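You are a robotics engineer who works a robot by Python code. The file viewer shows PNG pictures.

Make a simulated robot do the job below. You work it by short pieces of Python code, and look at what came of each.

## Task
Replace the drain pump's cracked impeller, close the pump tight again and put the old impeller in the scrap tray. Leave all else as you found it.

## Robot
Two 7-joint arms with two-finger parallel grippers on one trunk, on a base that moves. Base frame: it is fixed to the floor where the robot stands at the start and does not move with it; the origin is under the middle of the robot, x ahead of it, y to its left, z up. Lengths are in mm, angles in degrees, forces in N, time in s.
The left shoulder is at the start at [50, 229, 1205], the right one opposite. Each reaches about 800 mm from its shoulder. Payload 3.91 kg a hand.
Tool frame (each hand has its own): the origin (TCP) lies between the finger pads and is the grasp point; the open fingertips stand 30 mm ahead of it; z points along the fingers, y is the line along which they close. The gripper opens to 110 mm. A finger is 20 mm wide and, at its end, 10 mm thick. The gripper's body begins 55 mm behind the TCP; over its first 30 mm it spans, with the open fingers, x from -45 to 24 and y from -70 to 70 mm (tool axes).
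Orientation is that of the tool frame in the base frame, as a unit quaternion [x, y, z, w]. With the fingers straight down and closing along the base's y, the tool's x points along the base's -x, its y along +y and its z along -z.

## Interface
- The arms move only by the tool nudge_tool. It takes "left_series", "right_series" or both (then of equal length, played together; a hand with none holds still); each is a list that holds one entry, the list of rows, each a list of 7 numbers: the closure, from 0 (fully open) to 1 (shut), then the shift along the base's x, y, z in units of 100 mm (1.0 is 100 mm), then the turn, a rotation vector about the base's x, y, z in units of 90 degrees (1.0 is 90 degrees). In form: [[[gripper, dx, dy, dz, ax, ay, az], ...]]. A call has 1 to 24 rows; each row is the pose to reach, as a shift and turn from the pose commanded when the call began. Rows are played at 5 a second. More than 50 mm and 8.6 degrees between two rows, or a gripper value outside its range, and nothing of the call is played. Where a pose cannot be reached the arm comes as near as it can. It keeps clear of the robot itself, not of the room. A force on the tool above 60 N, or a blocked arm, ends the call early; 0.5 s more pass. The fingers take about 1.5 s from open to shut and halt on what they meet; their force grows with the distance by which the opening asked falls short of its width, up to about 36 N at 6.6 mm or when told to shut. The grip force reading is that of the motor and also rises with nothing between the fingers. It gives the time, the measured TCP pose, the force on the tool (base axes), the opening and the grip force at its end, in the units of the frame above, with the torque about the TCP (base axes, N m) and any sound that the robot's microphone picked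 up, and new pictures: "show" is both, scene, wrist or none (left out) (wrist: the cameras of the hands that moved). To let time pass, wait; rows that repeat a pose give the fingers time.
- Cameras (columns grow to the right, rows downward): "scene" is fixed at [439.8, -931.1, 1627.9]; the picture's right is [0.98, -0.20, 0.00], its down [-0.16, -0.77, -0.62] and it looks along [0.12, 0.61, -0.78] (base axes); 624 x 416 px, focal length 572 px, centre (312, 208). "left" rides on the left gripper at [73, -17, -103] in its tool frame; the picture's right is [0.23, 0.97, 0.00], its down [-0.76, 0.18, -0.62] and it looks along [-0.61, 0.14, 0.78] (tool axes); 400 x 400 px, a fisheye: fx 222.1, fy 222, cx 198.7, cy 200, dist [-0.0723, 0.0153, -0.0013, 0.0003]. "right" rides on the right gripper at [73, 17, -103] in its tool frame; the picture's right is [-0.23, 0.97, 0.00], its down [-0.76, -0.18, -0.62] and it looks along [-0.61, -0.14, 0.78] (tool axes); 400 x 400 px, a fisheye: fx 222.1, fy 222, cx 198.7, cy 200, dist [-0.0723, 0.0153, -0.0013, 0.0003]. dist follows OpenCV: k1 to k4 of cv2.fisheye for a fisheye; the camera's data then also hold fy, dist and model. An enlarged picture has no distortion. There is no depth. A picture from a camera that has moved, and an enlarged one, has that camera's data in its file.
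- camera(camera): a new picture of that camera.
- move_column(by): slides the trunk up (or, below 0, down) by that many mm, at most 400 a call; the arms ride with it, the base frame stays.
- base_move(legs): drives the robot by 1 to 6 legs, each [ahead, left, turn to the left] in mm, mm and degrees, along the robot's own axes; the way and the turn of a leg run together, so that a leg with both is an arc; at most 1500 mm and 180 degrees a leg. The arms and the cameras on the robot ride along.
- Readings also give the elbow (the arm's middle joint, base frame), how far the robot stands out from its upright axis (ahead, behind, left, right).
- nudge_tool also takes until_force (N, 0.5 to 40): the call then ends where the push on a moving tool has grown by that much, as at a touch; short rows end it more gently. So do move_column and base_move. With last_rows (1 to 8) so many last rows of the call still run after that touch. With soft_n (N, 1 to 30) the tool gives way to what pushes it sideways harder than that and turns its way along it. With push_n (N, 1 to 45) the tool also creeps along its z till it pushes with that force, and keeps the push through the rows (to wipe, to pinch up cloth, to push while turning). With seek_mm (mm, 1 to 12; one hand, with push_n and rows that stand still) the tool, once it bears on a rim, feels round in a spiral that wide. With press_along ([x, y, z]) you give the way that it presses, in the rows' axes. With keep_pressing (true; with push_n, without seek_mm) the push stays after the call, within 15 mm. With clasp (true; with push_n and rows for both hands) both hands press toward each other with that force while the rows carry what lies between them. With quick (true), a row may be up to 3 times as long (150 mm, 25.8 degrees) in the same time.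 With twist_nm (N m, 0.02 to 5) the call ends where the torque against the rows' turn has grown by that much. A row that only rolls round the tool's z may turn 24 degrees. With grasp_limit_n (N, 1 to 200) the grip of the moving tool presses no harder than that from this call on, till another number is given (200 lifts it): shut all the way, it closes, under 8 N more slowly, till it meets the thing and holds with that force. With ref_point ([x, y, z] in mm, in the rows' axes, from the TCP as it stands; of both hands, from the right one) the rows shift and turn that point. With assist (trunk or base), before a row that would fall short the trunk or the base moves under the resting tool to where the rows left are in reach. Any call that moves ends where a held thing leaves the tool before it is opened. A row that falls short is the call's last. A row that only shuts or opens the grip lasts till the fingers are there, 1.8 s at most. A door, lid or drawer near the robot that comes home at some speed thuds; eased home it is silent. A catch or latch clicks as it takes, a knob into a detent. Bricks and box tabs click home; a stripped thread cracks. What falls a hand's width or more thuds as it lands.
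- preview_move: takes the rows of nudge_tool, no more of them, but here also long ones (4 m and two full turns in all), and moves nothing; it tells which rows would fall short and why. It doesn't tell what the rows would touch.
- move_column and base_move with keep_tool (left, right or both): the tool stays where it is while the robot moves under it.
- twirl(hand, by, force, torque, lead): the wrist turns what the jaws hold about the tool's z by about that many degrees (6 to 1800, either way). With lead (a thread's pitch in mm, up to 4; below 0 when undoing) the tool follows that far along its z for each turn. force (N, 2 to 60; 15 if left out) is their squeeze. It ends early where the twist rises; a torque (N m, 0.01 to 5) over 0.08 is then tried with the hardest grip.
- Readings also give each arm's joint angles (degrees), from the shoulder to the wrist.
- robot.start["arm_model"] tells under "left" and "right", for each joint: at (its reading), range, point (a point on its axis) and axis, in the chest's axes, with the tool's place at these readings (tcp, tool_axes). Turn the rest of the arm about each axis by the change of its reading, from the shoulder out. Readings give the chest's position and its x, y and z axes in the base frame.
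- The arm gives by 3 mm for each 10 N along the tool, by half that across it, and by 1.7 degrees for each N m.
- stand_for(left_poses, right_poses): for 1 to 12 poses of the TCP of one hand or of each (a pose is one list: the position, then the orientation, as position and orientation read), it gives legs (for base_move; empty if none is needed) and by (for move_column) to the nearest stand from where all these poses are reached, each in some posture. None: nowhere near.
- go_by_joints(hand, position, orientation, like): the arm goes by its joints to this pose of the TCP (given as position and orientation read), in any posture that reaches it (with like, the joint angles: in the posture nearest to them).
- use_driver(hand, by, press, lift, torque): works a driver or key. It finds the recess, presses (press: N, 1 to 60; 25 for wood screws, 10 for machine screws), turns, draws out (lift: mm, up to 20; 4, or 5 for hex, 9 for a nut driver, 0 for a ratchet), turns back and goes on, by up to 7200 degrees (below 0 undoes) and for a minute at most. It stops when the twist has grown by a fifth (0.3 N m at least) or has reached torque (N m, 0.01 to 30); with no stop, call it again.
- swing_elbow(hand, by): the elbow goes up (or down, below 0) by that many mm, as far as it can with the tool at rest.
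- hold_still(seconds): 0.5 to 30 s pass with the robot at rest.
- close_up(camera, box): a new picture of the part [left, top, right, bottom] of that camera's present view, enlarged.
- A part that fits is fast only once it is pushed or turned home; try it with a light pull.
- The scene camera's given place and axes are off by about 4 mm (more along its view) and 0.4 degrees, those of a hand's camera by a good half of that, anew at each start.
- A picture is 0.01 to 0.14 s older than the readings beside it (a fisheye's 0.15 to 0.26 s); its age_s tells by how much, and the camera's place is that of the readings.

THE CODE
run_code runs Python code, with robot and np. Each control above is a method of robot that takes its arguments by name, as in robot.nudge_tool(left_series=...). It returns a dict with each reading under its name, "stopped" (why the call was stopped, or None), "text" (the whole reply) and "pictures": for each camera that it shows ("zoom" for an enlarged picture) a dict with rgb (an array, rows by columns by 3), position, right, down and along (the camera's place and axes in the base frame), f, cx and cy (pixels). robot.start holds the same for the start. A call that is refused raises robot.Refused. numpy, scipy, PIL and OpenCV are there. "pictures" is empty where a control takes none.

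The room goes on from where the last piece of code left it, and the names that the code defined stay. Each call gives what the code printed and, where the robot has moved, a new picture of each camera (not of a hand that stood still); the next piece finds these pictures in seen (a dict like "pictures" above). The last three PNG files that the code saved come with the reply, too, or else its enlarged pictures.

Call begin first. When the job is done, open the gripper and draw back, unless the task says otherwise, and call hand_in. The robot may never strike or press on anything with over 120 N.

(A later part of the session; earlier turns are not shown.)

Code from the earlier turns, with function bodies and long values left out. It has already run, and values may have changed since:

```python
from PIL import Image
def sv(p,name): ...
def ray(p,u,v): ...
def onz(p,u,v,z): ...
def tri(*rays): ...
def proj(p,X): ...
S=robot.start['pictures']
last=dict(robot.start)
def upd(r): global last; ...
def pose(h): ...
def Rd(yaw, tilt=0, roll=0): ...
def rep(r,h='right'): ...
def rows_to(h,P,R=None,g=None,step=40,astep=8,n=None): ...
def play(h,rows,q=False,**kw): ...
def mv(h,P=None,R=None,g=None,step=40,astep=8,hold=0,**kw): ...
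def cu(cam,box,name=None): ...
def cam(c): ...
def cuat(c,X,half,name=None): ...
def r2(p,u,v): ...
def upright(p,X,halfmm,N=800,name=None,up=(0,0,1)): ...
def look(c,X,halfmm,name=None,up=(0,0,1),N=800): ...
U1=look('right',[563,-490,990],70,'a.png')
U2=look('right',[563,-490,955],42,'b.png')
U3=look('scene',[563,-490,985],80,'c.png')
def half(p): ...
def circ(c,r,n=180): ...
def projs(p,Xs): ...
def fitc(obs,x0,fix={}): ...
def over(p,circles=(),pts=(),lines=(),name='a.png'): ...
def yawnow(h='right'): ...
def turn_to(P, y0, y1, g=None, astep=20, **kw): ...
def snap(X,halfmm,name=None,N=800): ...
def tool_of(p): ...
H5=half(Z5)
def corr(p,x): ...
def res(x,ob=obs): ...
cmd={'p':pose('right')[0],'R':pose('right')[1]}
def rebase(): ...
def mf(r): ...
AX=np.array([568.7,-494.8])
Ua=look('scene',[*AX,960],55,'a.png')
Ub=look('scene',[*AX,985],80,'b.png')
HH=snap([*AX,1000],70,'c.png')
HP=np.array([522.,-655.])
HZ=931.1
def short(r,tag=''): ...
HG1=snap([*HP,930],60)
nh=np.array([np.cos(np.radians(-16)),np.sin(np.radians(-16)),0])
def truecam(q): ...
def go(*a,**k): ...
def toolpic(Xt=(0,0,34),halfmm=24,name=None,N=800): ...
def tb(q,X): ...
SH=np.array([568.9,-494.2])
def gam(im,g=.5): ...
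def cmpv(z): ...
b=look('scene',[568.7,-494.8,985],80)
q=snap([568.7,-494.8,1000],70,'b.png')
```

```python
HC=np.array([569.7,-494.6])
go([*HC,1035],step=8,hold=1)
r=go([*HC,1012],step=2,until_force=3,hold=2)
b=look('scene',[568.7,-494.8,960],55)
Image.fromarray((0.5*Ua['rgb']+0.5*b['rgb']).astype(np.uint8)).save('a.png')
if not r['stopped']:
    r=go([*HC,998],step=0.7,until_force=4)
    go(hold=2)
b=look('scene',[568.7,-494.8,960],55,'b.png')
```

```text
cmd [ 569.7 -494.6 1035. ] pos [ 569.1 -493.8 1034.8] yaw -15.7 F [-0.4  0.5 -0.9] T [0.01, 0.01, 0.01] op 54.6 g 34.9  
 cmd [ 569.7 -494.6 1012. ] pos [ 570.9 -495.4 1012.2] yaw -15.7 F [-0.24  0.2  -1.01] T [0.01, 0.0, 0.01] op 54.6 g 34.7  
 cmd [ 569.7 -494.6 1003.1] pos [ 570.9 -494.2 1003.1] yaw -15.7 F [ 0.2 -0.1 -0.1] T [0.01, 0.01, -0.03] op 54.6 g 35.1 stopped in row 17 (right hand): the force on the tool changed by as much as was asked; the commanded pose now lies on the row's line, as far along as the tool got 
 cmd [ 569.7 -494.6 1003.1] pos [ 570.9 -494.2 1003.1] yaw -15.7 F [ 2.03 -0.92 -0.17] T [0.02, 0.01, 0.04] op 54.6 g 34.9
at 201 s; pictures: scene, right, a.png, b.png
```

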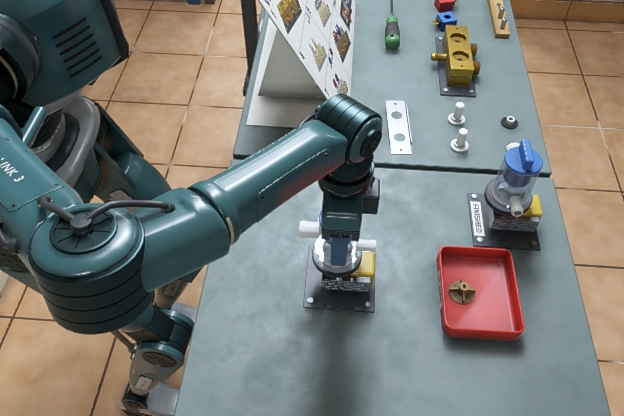

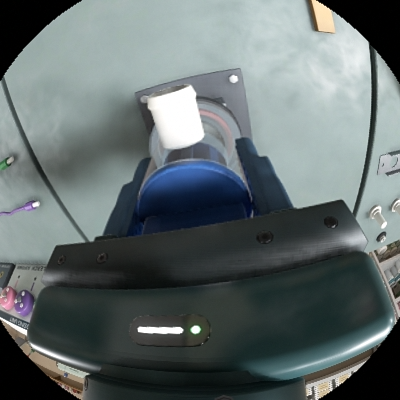

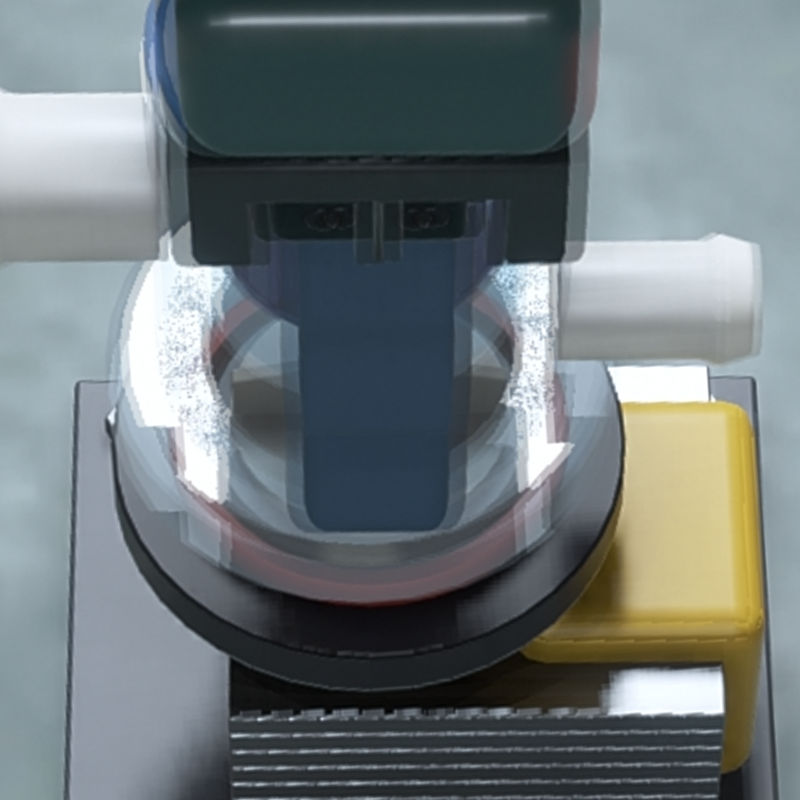

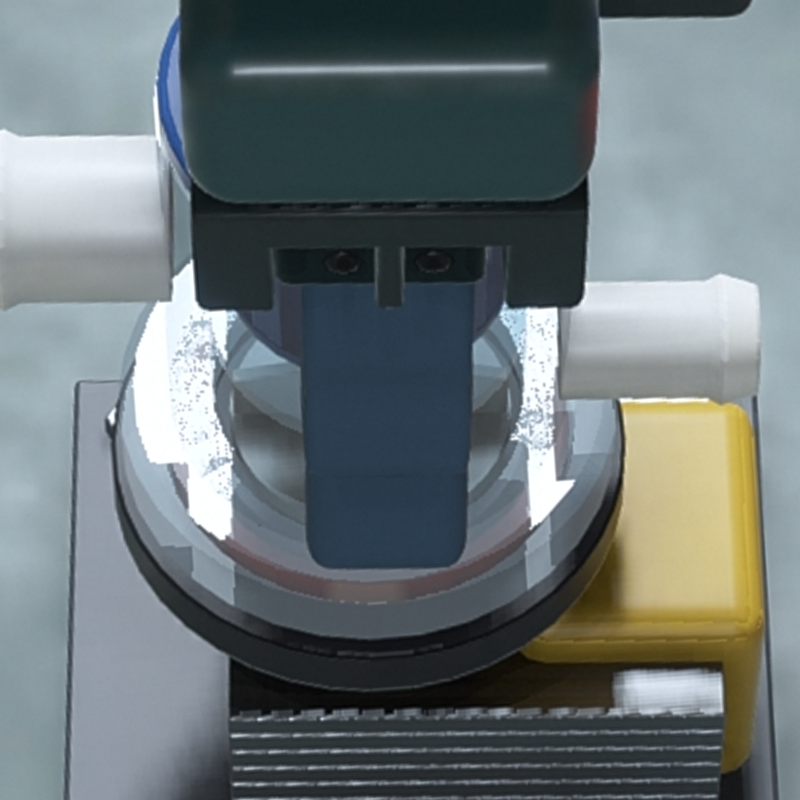

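```python
CX=np.array([568.7,-494.7])
def hp(y,z): return [*(CX+1.6*np.array([np.cos(np.radians(y)),np.sin(np.radians(y))])),z]
go(hp(-16,1001.7),hold=2)
for y in range(-36,-157,-20):
    r=go(hp(y,1001.7+(y+16)/180*2.0),Rd(y),astep=5,twist_nm=0.4,hold=2,tag=y)
    if r['stopped']: break
b=look('scene',[568.7,-494.8,960],55,'b.png')
```

```text
cmd [ 570.24 -495.14 1001.7 ] pos [ 570.9 -494.2 1003.1] yaw -15.7 F [ 0.32 -1.15  2.32] T [0.0, 0.01, 0.0] op 54.6 g 35.0  
-36 cmd [ 569.99 -495.64 1001.48] pos [ 570.9 -495.  1003. ] yaw -36.0 F [ 1.09 -1.07  2.32] T [0.02, 0.02, 0.05] op 54.6 g 35.3  
-56 cmd [ 569.59 -496.03 1001.26] pos [ 570.4 -495.5 1002.7] yaw -55.8 F [ 0.67 -0.78  2.95] T [0.01, 0.03, 0.0] op 54.6 g 35.7  
-76 cmd [ 569.09 -496.25 1001.03] pos [ 568.  -496.2 1001.8] yaw -76.0 F [-0.33 -1.15  3.06] T [0.03, 0.01, 0.03] op 54.6 g 34.4  
-96 cmd [ 568.53 -496.29 1000.81] pos [ 567.7 -495.9 1001.3] yaw -96.1 F [-0.57 -2.74  0.33] T [0.07, 0.04, 0.02] op 54.6 g 34.8  
-116 cmd [ 568.   -496.14 1000.59] pos [ 568.8 -496.2 1001.7] yaw -115.8 F [-0.67 -0.31 -0.16] T [0.04, 0.05, 0.06] op 54.6 g 34.9  
-136 cmd [ 567.55 -495.81 1000.37] pos [ 567.6 -495.6 1000.6] yaw -136.2 F [-0.26 -0.11 -0.57] T [0.05, -0.01, 0.07] op 54.6 g 34.9  
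-156 cmd [ 567.24 -495.35 1000.14] pos [ 565.6 -496.1 1000.8] yaw -156.0 F [-2.92  1.03 -0.13] T [0.01, -0.03, 0.07] op 54.6 g 34.4
at 212 s; pictures: scene, right, b.png
```

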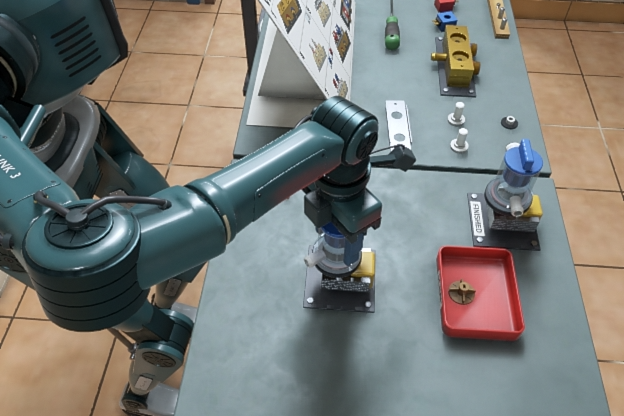

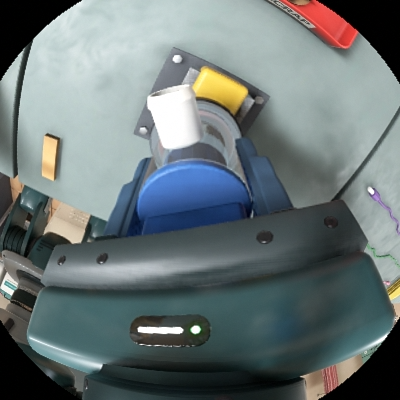

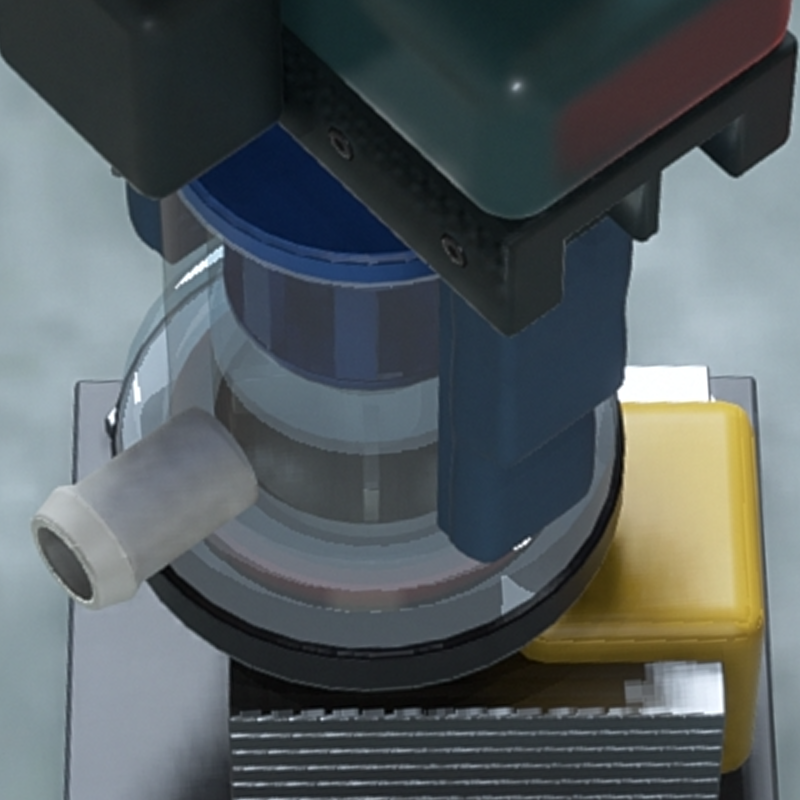

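```python
CX=np.array([568.3,-494.6])
for y in (-166,-174,-180,-185,-190,-194,-197):
    r=go(hp(y,1001.7+(y+16)/180*2.2),Rd(y),astep=2,twist_nm=0.5,hold=2,tag=y)
    if r['stopped'] or abs(r['right_ft_torque'][2])>0.65: break
b=look('scene',[568.7,-494.8,960],55,'b.png')
```

```text
-166 cmd [ 566.75 -494.99  999.87] pos [ 565.5 -495.7 1000.6] yaw -165.7 F [-0.31  0.85 -0.24] T [-0.05, -0.04, -0.01] op 54.6 g 35.1  
-174 cmd [ 566.71 -494.77  999.77] pos [ 566.6 -495.8 1000.7] yaw -173.9 F [-3.44  0.02 -0.08] T [0.0, -0.04, 0.02] op 54.6 g 35.1  
-180 cmd [ 566.7 -494.6  999.7] pos [ 566.5 -495.6 1000.6] yaw -179.8 F [-0.49  0.    0.27] T [-0.12, -0.07, 0.0] op 54.6 g 35.3  
-185 cmd [ 566.71 -494.46  999.63] pos [ 566.6 -495.4 1000.5] yaw 175.0 F [ 0.07  0.41 -0.43] T [0.12, 0.15, 0.02] op 54.6 g 34.7  
-190 cmd [ 566.72 -494.32  999.57] pos [ 566.6 -495.3 1000.4] yaw 170.0 F [-0.1   0.56 -0.26] T [-0.06, -0.09, -0.09] op 54.6 g 34.5  
-194 cmd [ 566.75 -494.21  999.52] pos [ 566.4 -495.4  999.7] yaw 166.0 F [ 0.13 -0.23 -0.54] T [-0.1, -0.06, -0.06] op 54.6 g 34.9  
-197 cmd [ 566.77 -494.13  999.49] pos [ 566.4 -495.3  999.6] yaw 163.0 F [ 0.11  0.59 -0.63] T [-0.15, -0.09, -0.06] op 54.6 g 34.6
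at 220 s; pictures: scene, right, b.png
```

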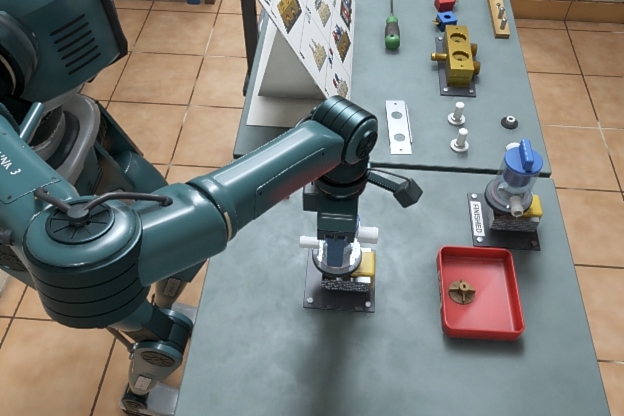

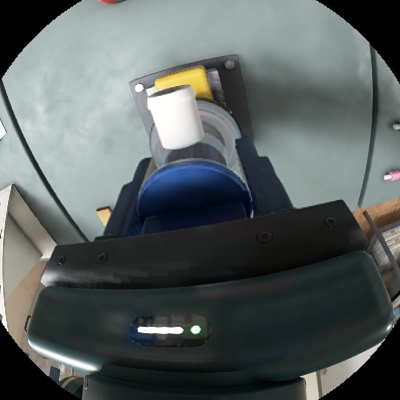

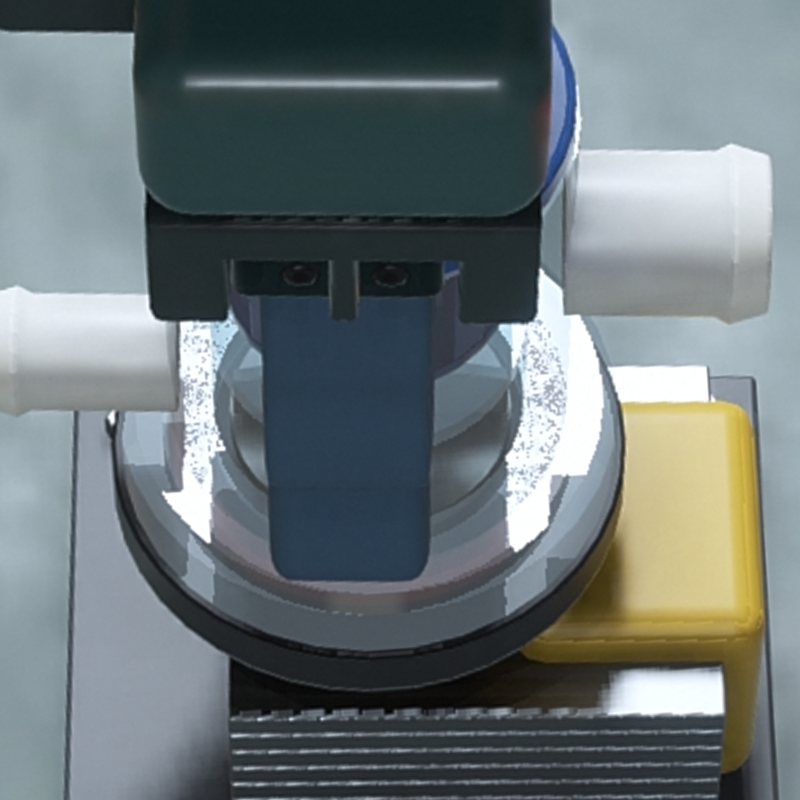

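```python
for y in range(-203,-262,-6):
    r=go(hp(y,1001.7+(y+16)/180*2.2),Rd(y),astep=2,twist_nm=0.5,hold=2,tag=y)
    if r['stopped'] or abs(r['right_ft_torque'][2])>0.4: break
b=look('scene',[568.7,-494.8,960],55,'b.png')
print(r.get("right joints allow a turn about the tool's z of"))
```

```text
-203 cmd [ 566.83 -493.97  999.41] pos [ 566.5 -495.1  999.5] yaw 156.9 F [0.08 0.34 0.1 ] T [0.0, -0.07, 0.02] op 54.6 g 35.0  
-209 cmd [ 566.9  -493.82  999.34] pos [ 566.6 -494.9  999.4] yaw 150.8 F [ 0.56 -0.48 -0.31] T [0.04, 0.04, 0.01] op 54.6 g 35.2  
-215 cmd [ 566.97 -493.71  999.28] pos [ 567.2 -493.7  999.5] yaw 146.3 F [ 0.11 -0.34 -0.15] T [-0.01, -0.02, 0.08] op 54.6 g 35.2 stopped in row 6 (right hand): the torque grew by the amount asked; the commanded pose is now the measured one 
[100.0, -240.0]
at 224 s; pictures: scene, right, b.png
```

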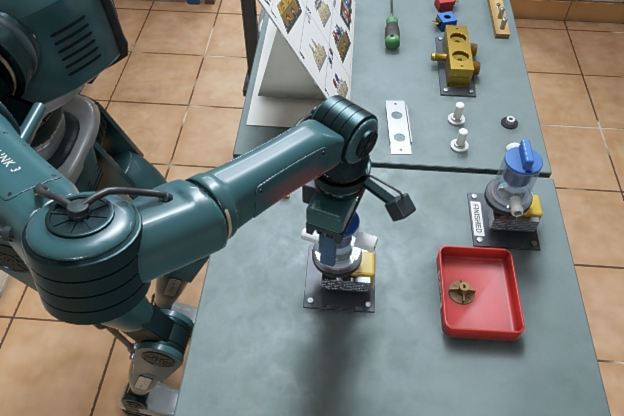

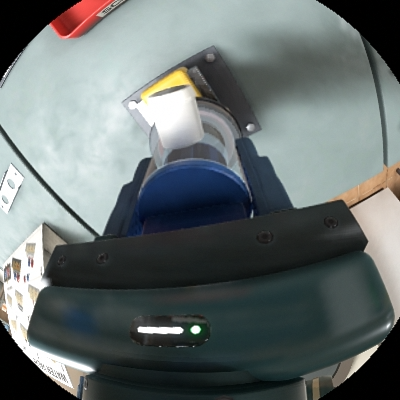

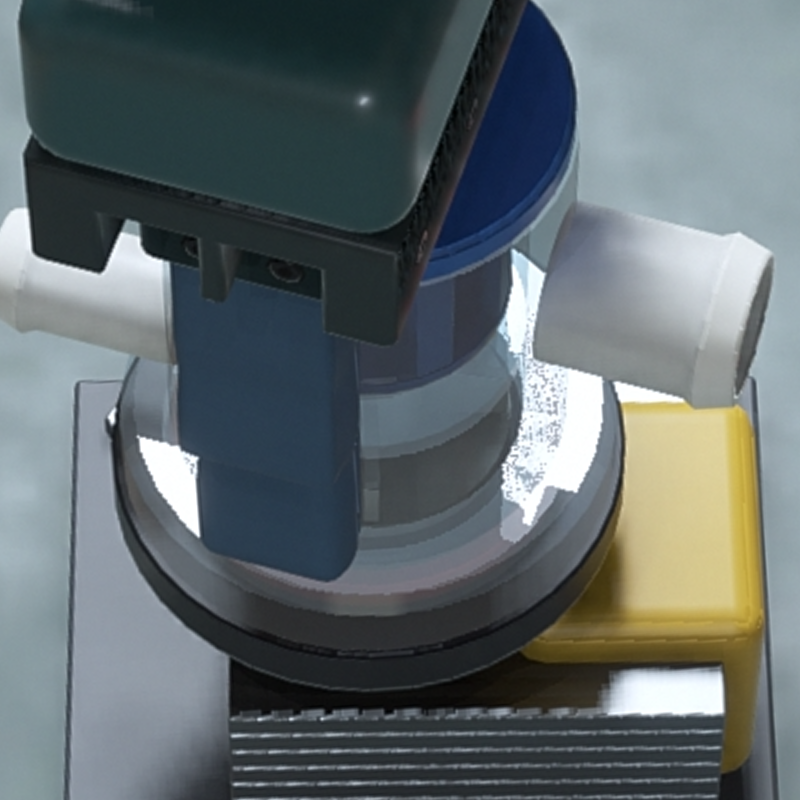

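```python
cmd['R']=pose('right')[1]
y0=yawnow()-360;print(y0)
for dy in (1,2,3,4,5,6):
    r=go(None,Rd(y0-dy),astep=0.5,hold=3,tag=y0-dy)
    if r['stopped'] or abs(r['right_ft_torque'][2])>0.6: break
```

```text
-213.71670221423358
-214.71670221423358 cmd [ 566.97 -493.71  999.28] pos [ 567.2 -493.6  999.5] yaw 146.3 F [ 0.54 -0.38  0.19] T [0.02, 0.0, 0.56] op 54.6 g 34.9  
-215.71670221423358 cmd [ 566.97 -493.71  999.28] pos [ 567.2 -493.6  999.5] yaw 146.2 F [ 0.77 -1.34  0.06] T [-0.01, 0.0, 1.12] op 54.6 g 34.9
at 227 s; pictures: scene
```

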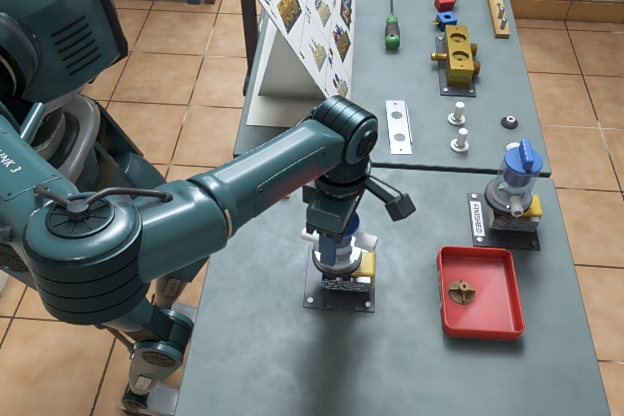

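```python
for dy in (1,0,-0.4,-0.8,-1.2):
    r=go(None,Rd(y0-dy),astep=0.5,hold=3,tag=round(y0-dy,1))
    if r['stopped'] or r['right_ft_torque'][2]<-0.4: break
```

```text
-214.7 cmd [ 566.97 -493.71  999.28] pos [ 567.2 -493.6  999.6] yaw 146.2 F [ 0.53 -0.37  0.11] T [-0.01, 0.0, 0.6] op 54.6 g 34.9  
-213.7 cmd [ 566.97 -493.71  999.28] pos [ 567.2 -493.6  999.6] yaw 146.2 F [0.02 0.52 0.2 ] T [0.01, -0.02, 0.02] op 54.6 g 35.0  
-213.3 cmd [ 566.97 -493.71  999.28] pos [ 567.2 -493.6  999.6] yaw 146.2 F [ 0.26  0.01 -0.08] T [0.01, 0.01, -0.27] op 54.6 g 35.3  
-212.9 cmd [ 566.97 -493.71  999.28] pos [ 567.2 -493.6  999.6] yaw 146.2 F [ 0.08  0.47 -0.17] T [0.02, -0.01, -0.29] op 54.6 g 34.6  
-212.5 cmd [ 566.97 -493.71  999.28] pos [ 567.2 -493.7  999.6] yaw 146.4 F [-0.21  0.39 -0.03] T [-0.02, 0.01, -0.41] op 54.6 g 34.2
at 232 s; pictures: scene
```

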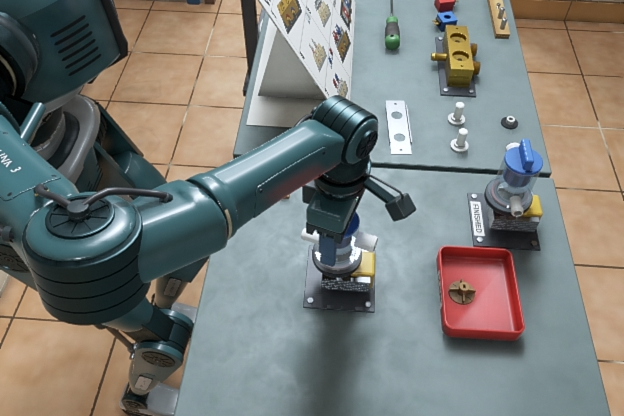

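```python
for dy in (0.5,1.2,1.8):
    r=go(None,Rd(y0-dy),astep=0.5,hold=3,tag=round(y0-dy,1))
    if r['stopped'] or r['right_ft_torque'][2]>0.9: break
r=go(None,Rd(y0-0.3),astep=0.5,hold=3)
p0=cmd['p'].copy()
r=go(p0+[0,0,2.5],step=0.7,hold=3)
r=go(p0,step=0.7,hold=3)
r=go(None,Rd(y0-1.5),astep=0.5,hold=3)
r=go(None,Rd(y0-0.3),astep=0.5,hold=3)
print(r['text'])
```

```text
-214.2 cmd [ 566.97 -493.71  999.28] pos [ 567.2 -493.7  999.6] yaw 146.3 F [ 0.29 -0.7  -0.09] T [-0.01, 0.0, 0.28] op 54.6 g 34.9  
-214.9 cmd [ 566.97 -493.71  999.28] pos [ 567.2 -493.6  999.6] yaw 146.2 F [ 0.23 -0.11  0.27] T [0.01, 0.01, 0.56] op 54.6 g 35.1  
-215.5 cmd [ 566.97 -493.71  999.28] pos [ 567.2 -493.6  999.6] yaw 146.0 F [ 0.31 -1.01  0.21] T [0.01, 0.04, 0.84] op 54.6 g 34.4  
 cmd [ 566.97 -493.71  999.28] pos [ 567.2 -493.6  999.6] yaw 146.2 F [ 0.   -0.3  -0.12] T [0.01, 0.01, 0.32] op 54.6 g 34.9  
 cmd [ 566.97 -493.71 1001.78] pos [ 567.2 -493.7  999.6] yaw 146.2 F [ 0.19  1.33 -8.1 ] T [0.03, -0.01, 0.28] op 54.6 g 35.1  
 cmd [ 566.97 -493.71  999.28] pos [ 567.2 -493.6  999.6] yaw 146.2 F [-1.07  0.03 -3.1 ] T [0.0, 0.0, 0.32] op 54.6 g 34.9  
 cmd [ 566.97 -493.71  999.28] pos [ 567.2 -493.6  999.6] yaw 145.9 F [ 0.36 -0.65 -2.73] T [0.02, 0.04, 1.04] op 54.6 g 35.2  
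 cmd [ 566.97 -493.71  999.28] pos [ 567.2 -493.6  999.6] yaw 145.9 F [ 1.64 -0.74  0.37] T [0.04, 0.27, 0.52] op 54.6 g 35.5  
time: 242.8
left_position: [437.7, -39.4, 1149.2]
left_orientation: [0.141, 0.99, 0.0, 0.001]
left_wrist_force: [1.1, 0.3, 0.1]
left_mean force: [-0.09, -0.49, -0.33]
left_ft_torque: [0.0, 0.01, 0.01]
left_opening: 110.1
left_grasp_force: 0.0
left_joint angles: [105.2, 60.6, -68.9, 144.7, -57.0, 102.6, -90.7]
left_elbow: [500.1, 245.3, 1263.4]
right_position: [567.2, -493.6, 999.6]
right_orientation: [0.956, -0.293, -0.001, 0.001]
right_wrist_force: [1.6, -0.7, 0.3]
right_mean force: [1.64, -0.74, 0.37]
right_ft_torque: [0.04, 0.27, 0.52]
right_opening: 54.6
right_grasp_force: 35.5
right_joint angles: [100.0, 42.3, -107.6, 97.2, -83.8, 78.5, 70.9]
right_elbow: [318.4, -651.9, 1247.5]
right joints allow a turn about the tool's z of: [100.0, -240.0]
trunk travel left (down, up): [-432.0, 71.0]
robot x, y, heading: [164.1, -167.5, -16.1]
stands out: [573.0, 295.0, 553.0, 493.0]
chest position: [161.5, -165.8, 1212.3]
chest axes: [[0.96, -0.2801, -0.0002], [0.2801, 0.96, 0.0], [0.0002, -0.0001, 1.0]]
at 243 s; pictures: scene
```

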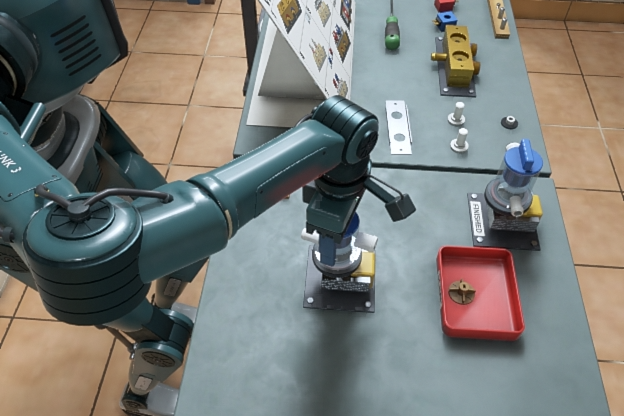

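```python
r=go(None,Rd(y0+0.2),astep=0.5,hold=2)
go(g=0.2,hold=2)
go([*CX,1110],step=12)
go(None,Rd(-115));go(None,Rd(-16))
go([440,-460,1150],Rd(-13,30),g=0.0,step=25,astep=6)
go(H5['tp'],H5['tR'],step=25,astep=6,hold=2)
W1=look('right',[563,-490,990],70,'a.png')
W2=look('right',[563,-490,955],42,'b.png')
W3=look('scene',[563,-490,985],80)
Image.fromarray(np.hstack([U3['rgb'],W3['rgb']])).save('c.png')
Image.fromarray(np.hstack([U1['rgb'],W1['rgb']])).save('a.png')
Image.fromarray(np.hstack([U2['rgb'],W2['rgb']])).save('b.png')
```

```text
cmd [ 566.97 -493.71  999.28] pos [ 567.2 -493.6  999.6] yaw 145.9 F [ 1.53 -0.23  0.35] T [0.04, 0.27, 0.33] op 54.6 g 35.2  
 cmd [ 566.97 -493.71  999.28] pos [ 566.9 -493.6  999.6] yaw 146.3 F [ 0.42 -0.09  0.33] T [0.02, 0.01, 0.01] op 87.7 g 0.1  
 cmd [ 568.3 -494.6 1110. ] pos [ 567.  -494.2 1110.5] yaw 146.4 F [ 0.4 -0.2 -0.2] T [0.02, 0.01, 0.0] op 87.7 g 0.2  
 cmd [ 568.3 -494.6 1110. ] pos [ 567.9 -495.3 1109.8] yaw -114.9 F [ 0.8 -0.9 -0.6] T [-0.02, -0.03, 0.0] op 87.7 g 0.1  
 cmd [ 568.3 -494.6 1110. ] pos [ 568.4 -495.3 1109.3] yaw -16.2 F [-0.5  0.2 -0.6] T [0.02, -0.01, 0.0] op 87.7 g 0.1  
 cmd [ 440. -460. 1150.] pos [ 439.5 -459.8 1149.8] yaw -13.1 F [-0.4  0.4  0. ] T [0.05, -0.02, 0.01] op 109.6 g 0.1  
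 cmd [ 436.21 -463.6  1039.71] pos [ 440.5 -460.2 1147.6] yaw -13.0 F [-0.2  0.2 -0.8] T [-0.01, 0.01, 0.0] op 109.6 g 0.0  {'right hand out of reach, approached as far as the arm can': 'row 1 (row 1: joint 4 at its end (1 is at the shoulder); short by 19.0 mm and 4.0 degrees)'}
!!! SHORT, resynced
at 256 s; pictures: scene, right, c.png, a.png, b.png
```

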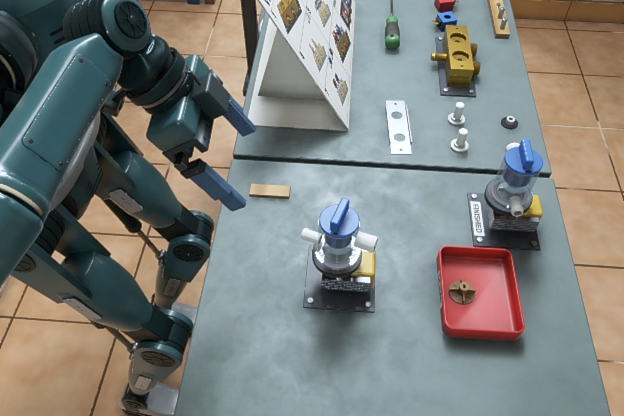

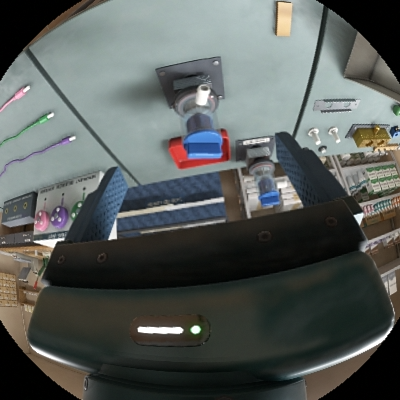

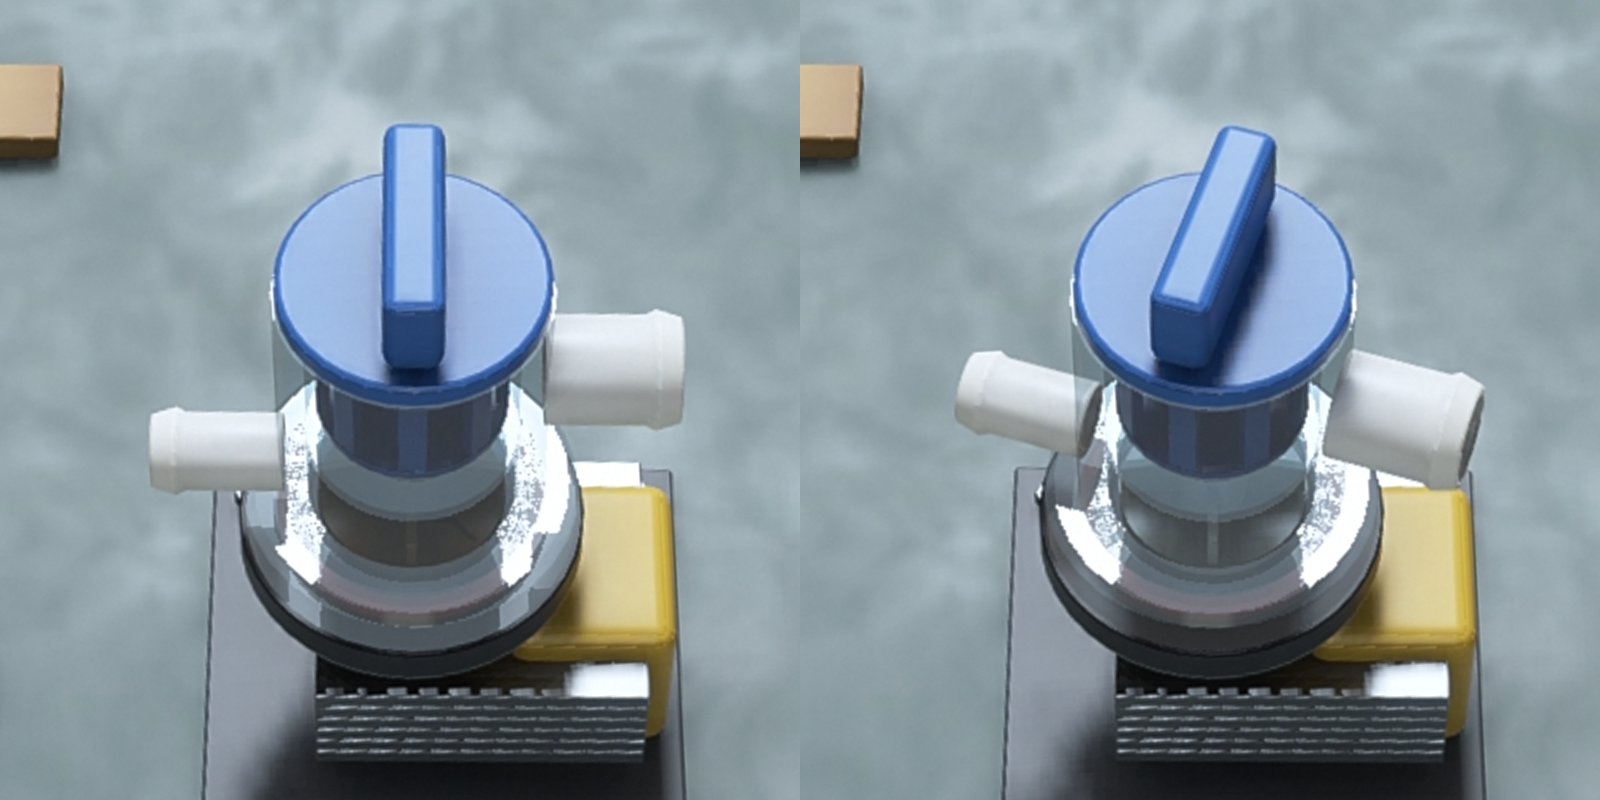

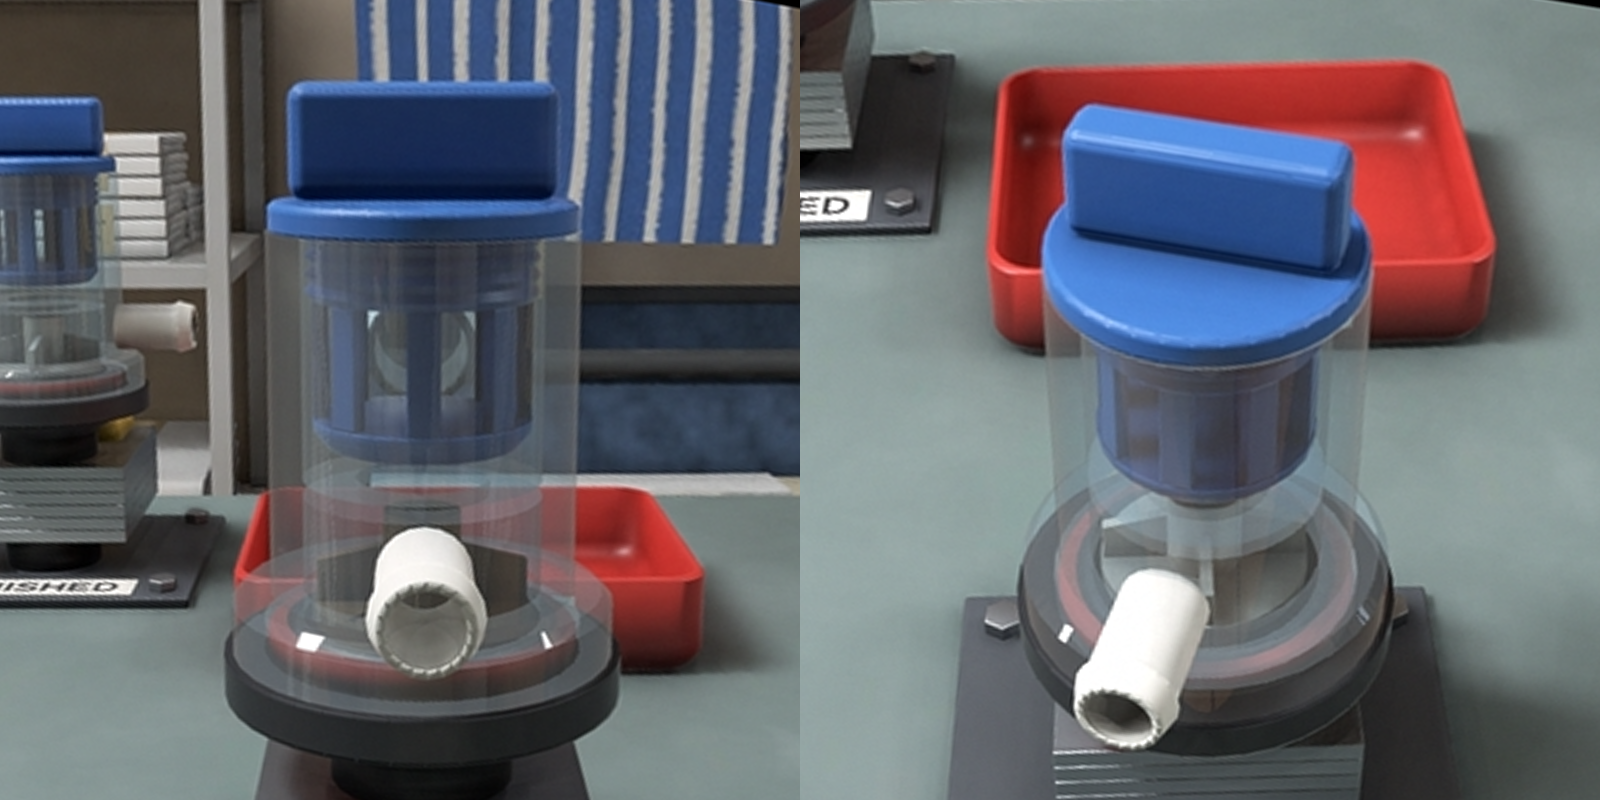

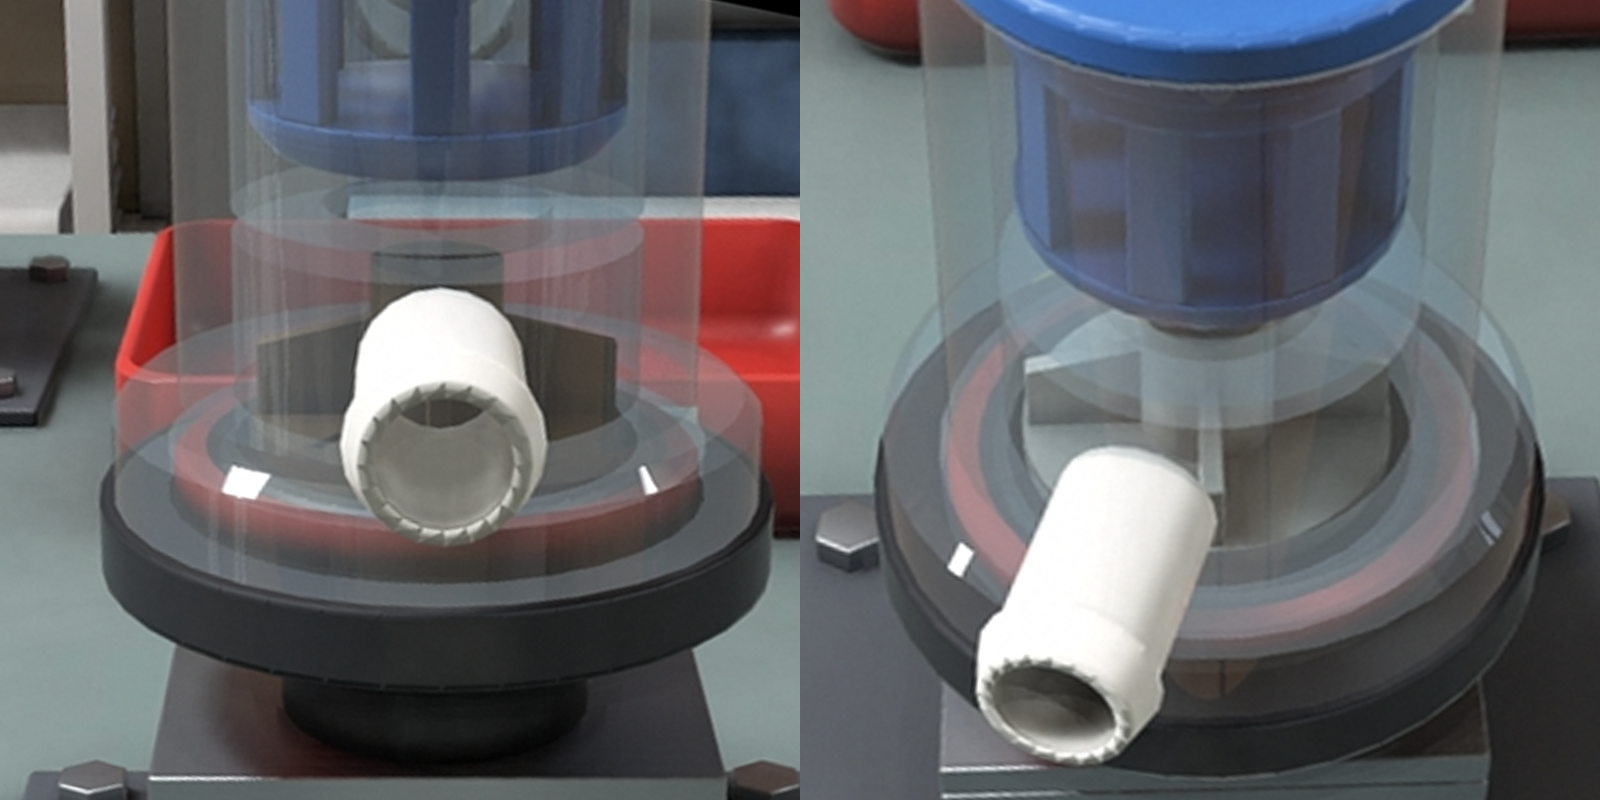

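```python
go([450,-590,1170],Rd(-16),g=0.0,step=25,astep=6,hold=2)
f=cam('scene')
Image.fromarray(np.hstack([S['scene']['rgb'],f['rgb']]).astype(np.uint8)).save('a.png')
look('scene',[765,-553,900],110,'b.png');
print(last['left_opening'],last['right_opening'])
```

```text
cmd [ 450. -590. 1170.] pos [ 447.8 -590.3 1169.8] yaw -16.1 F [-0.25 -0.52  0.08] T [0.0, -0.02, 0.04] op 109.6 g 0.1  
110.1 109.6
at 257 s; pictures: scene, right, a.png, b.png
```

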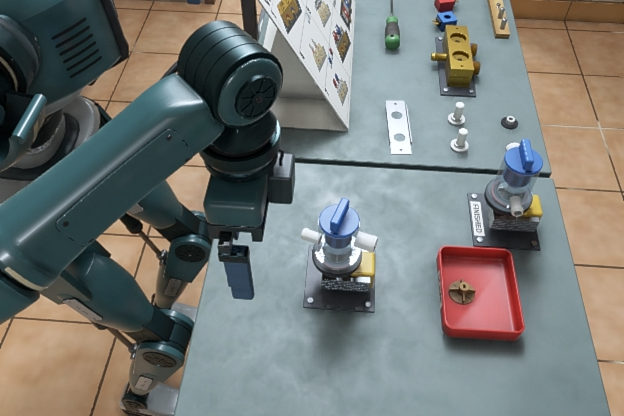

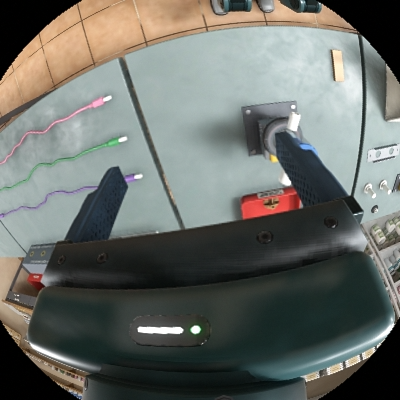

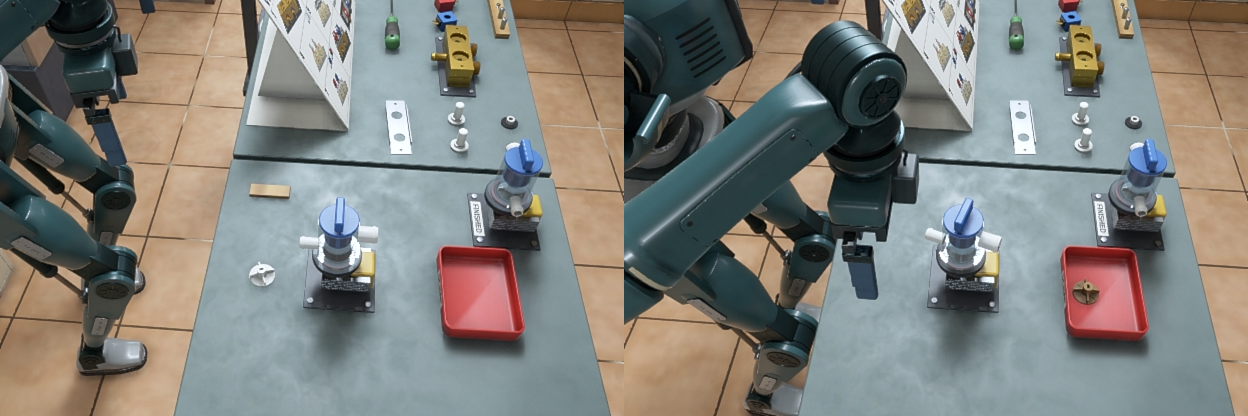

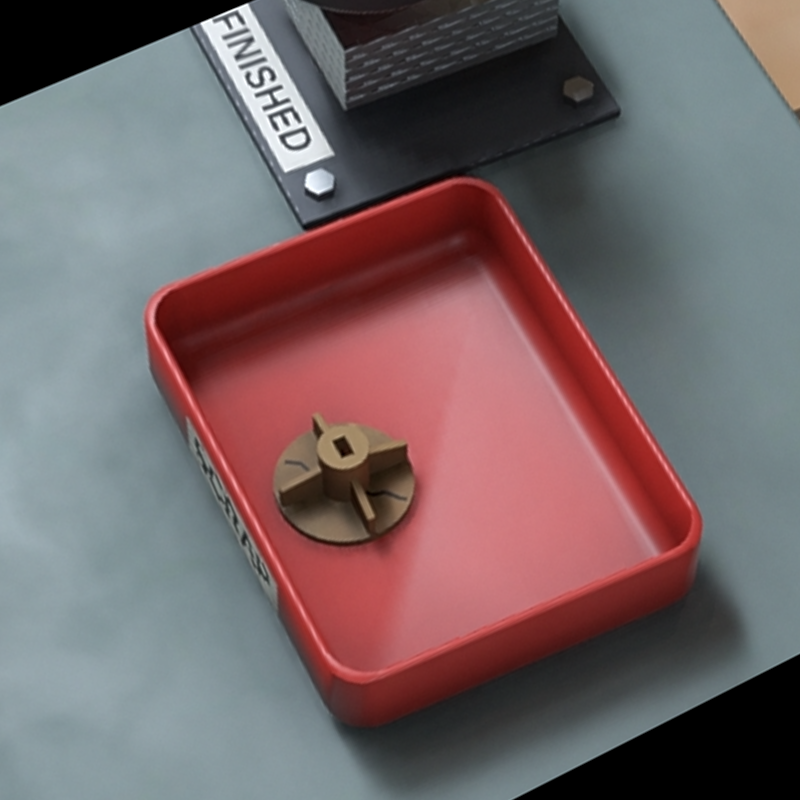

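Request:
hand_in()

```text
Handed in.
```

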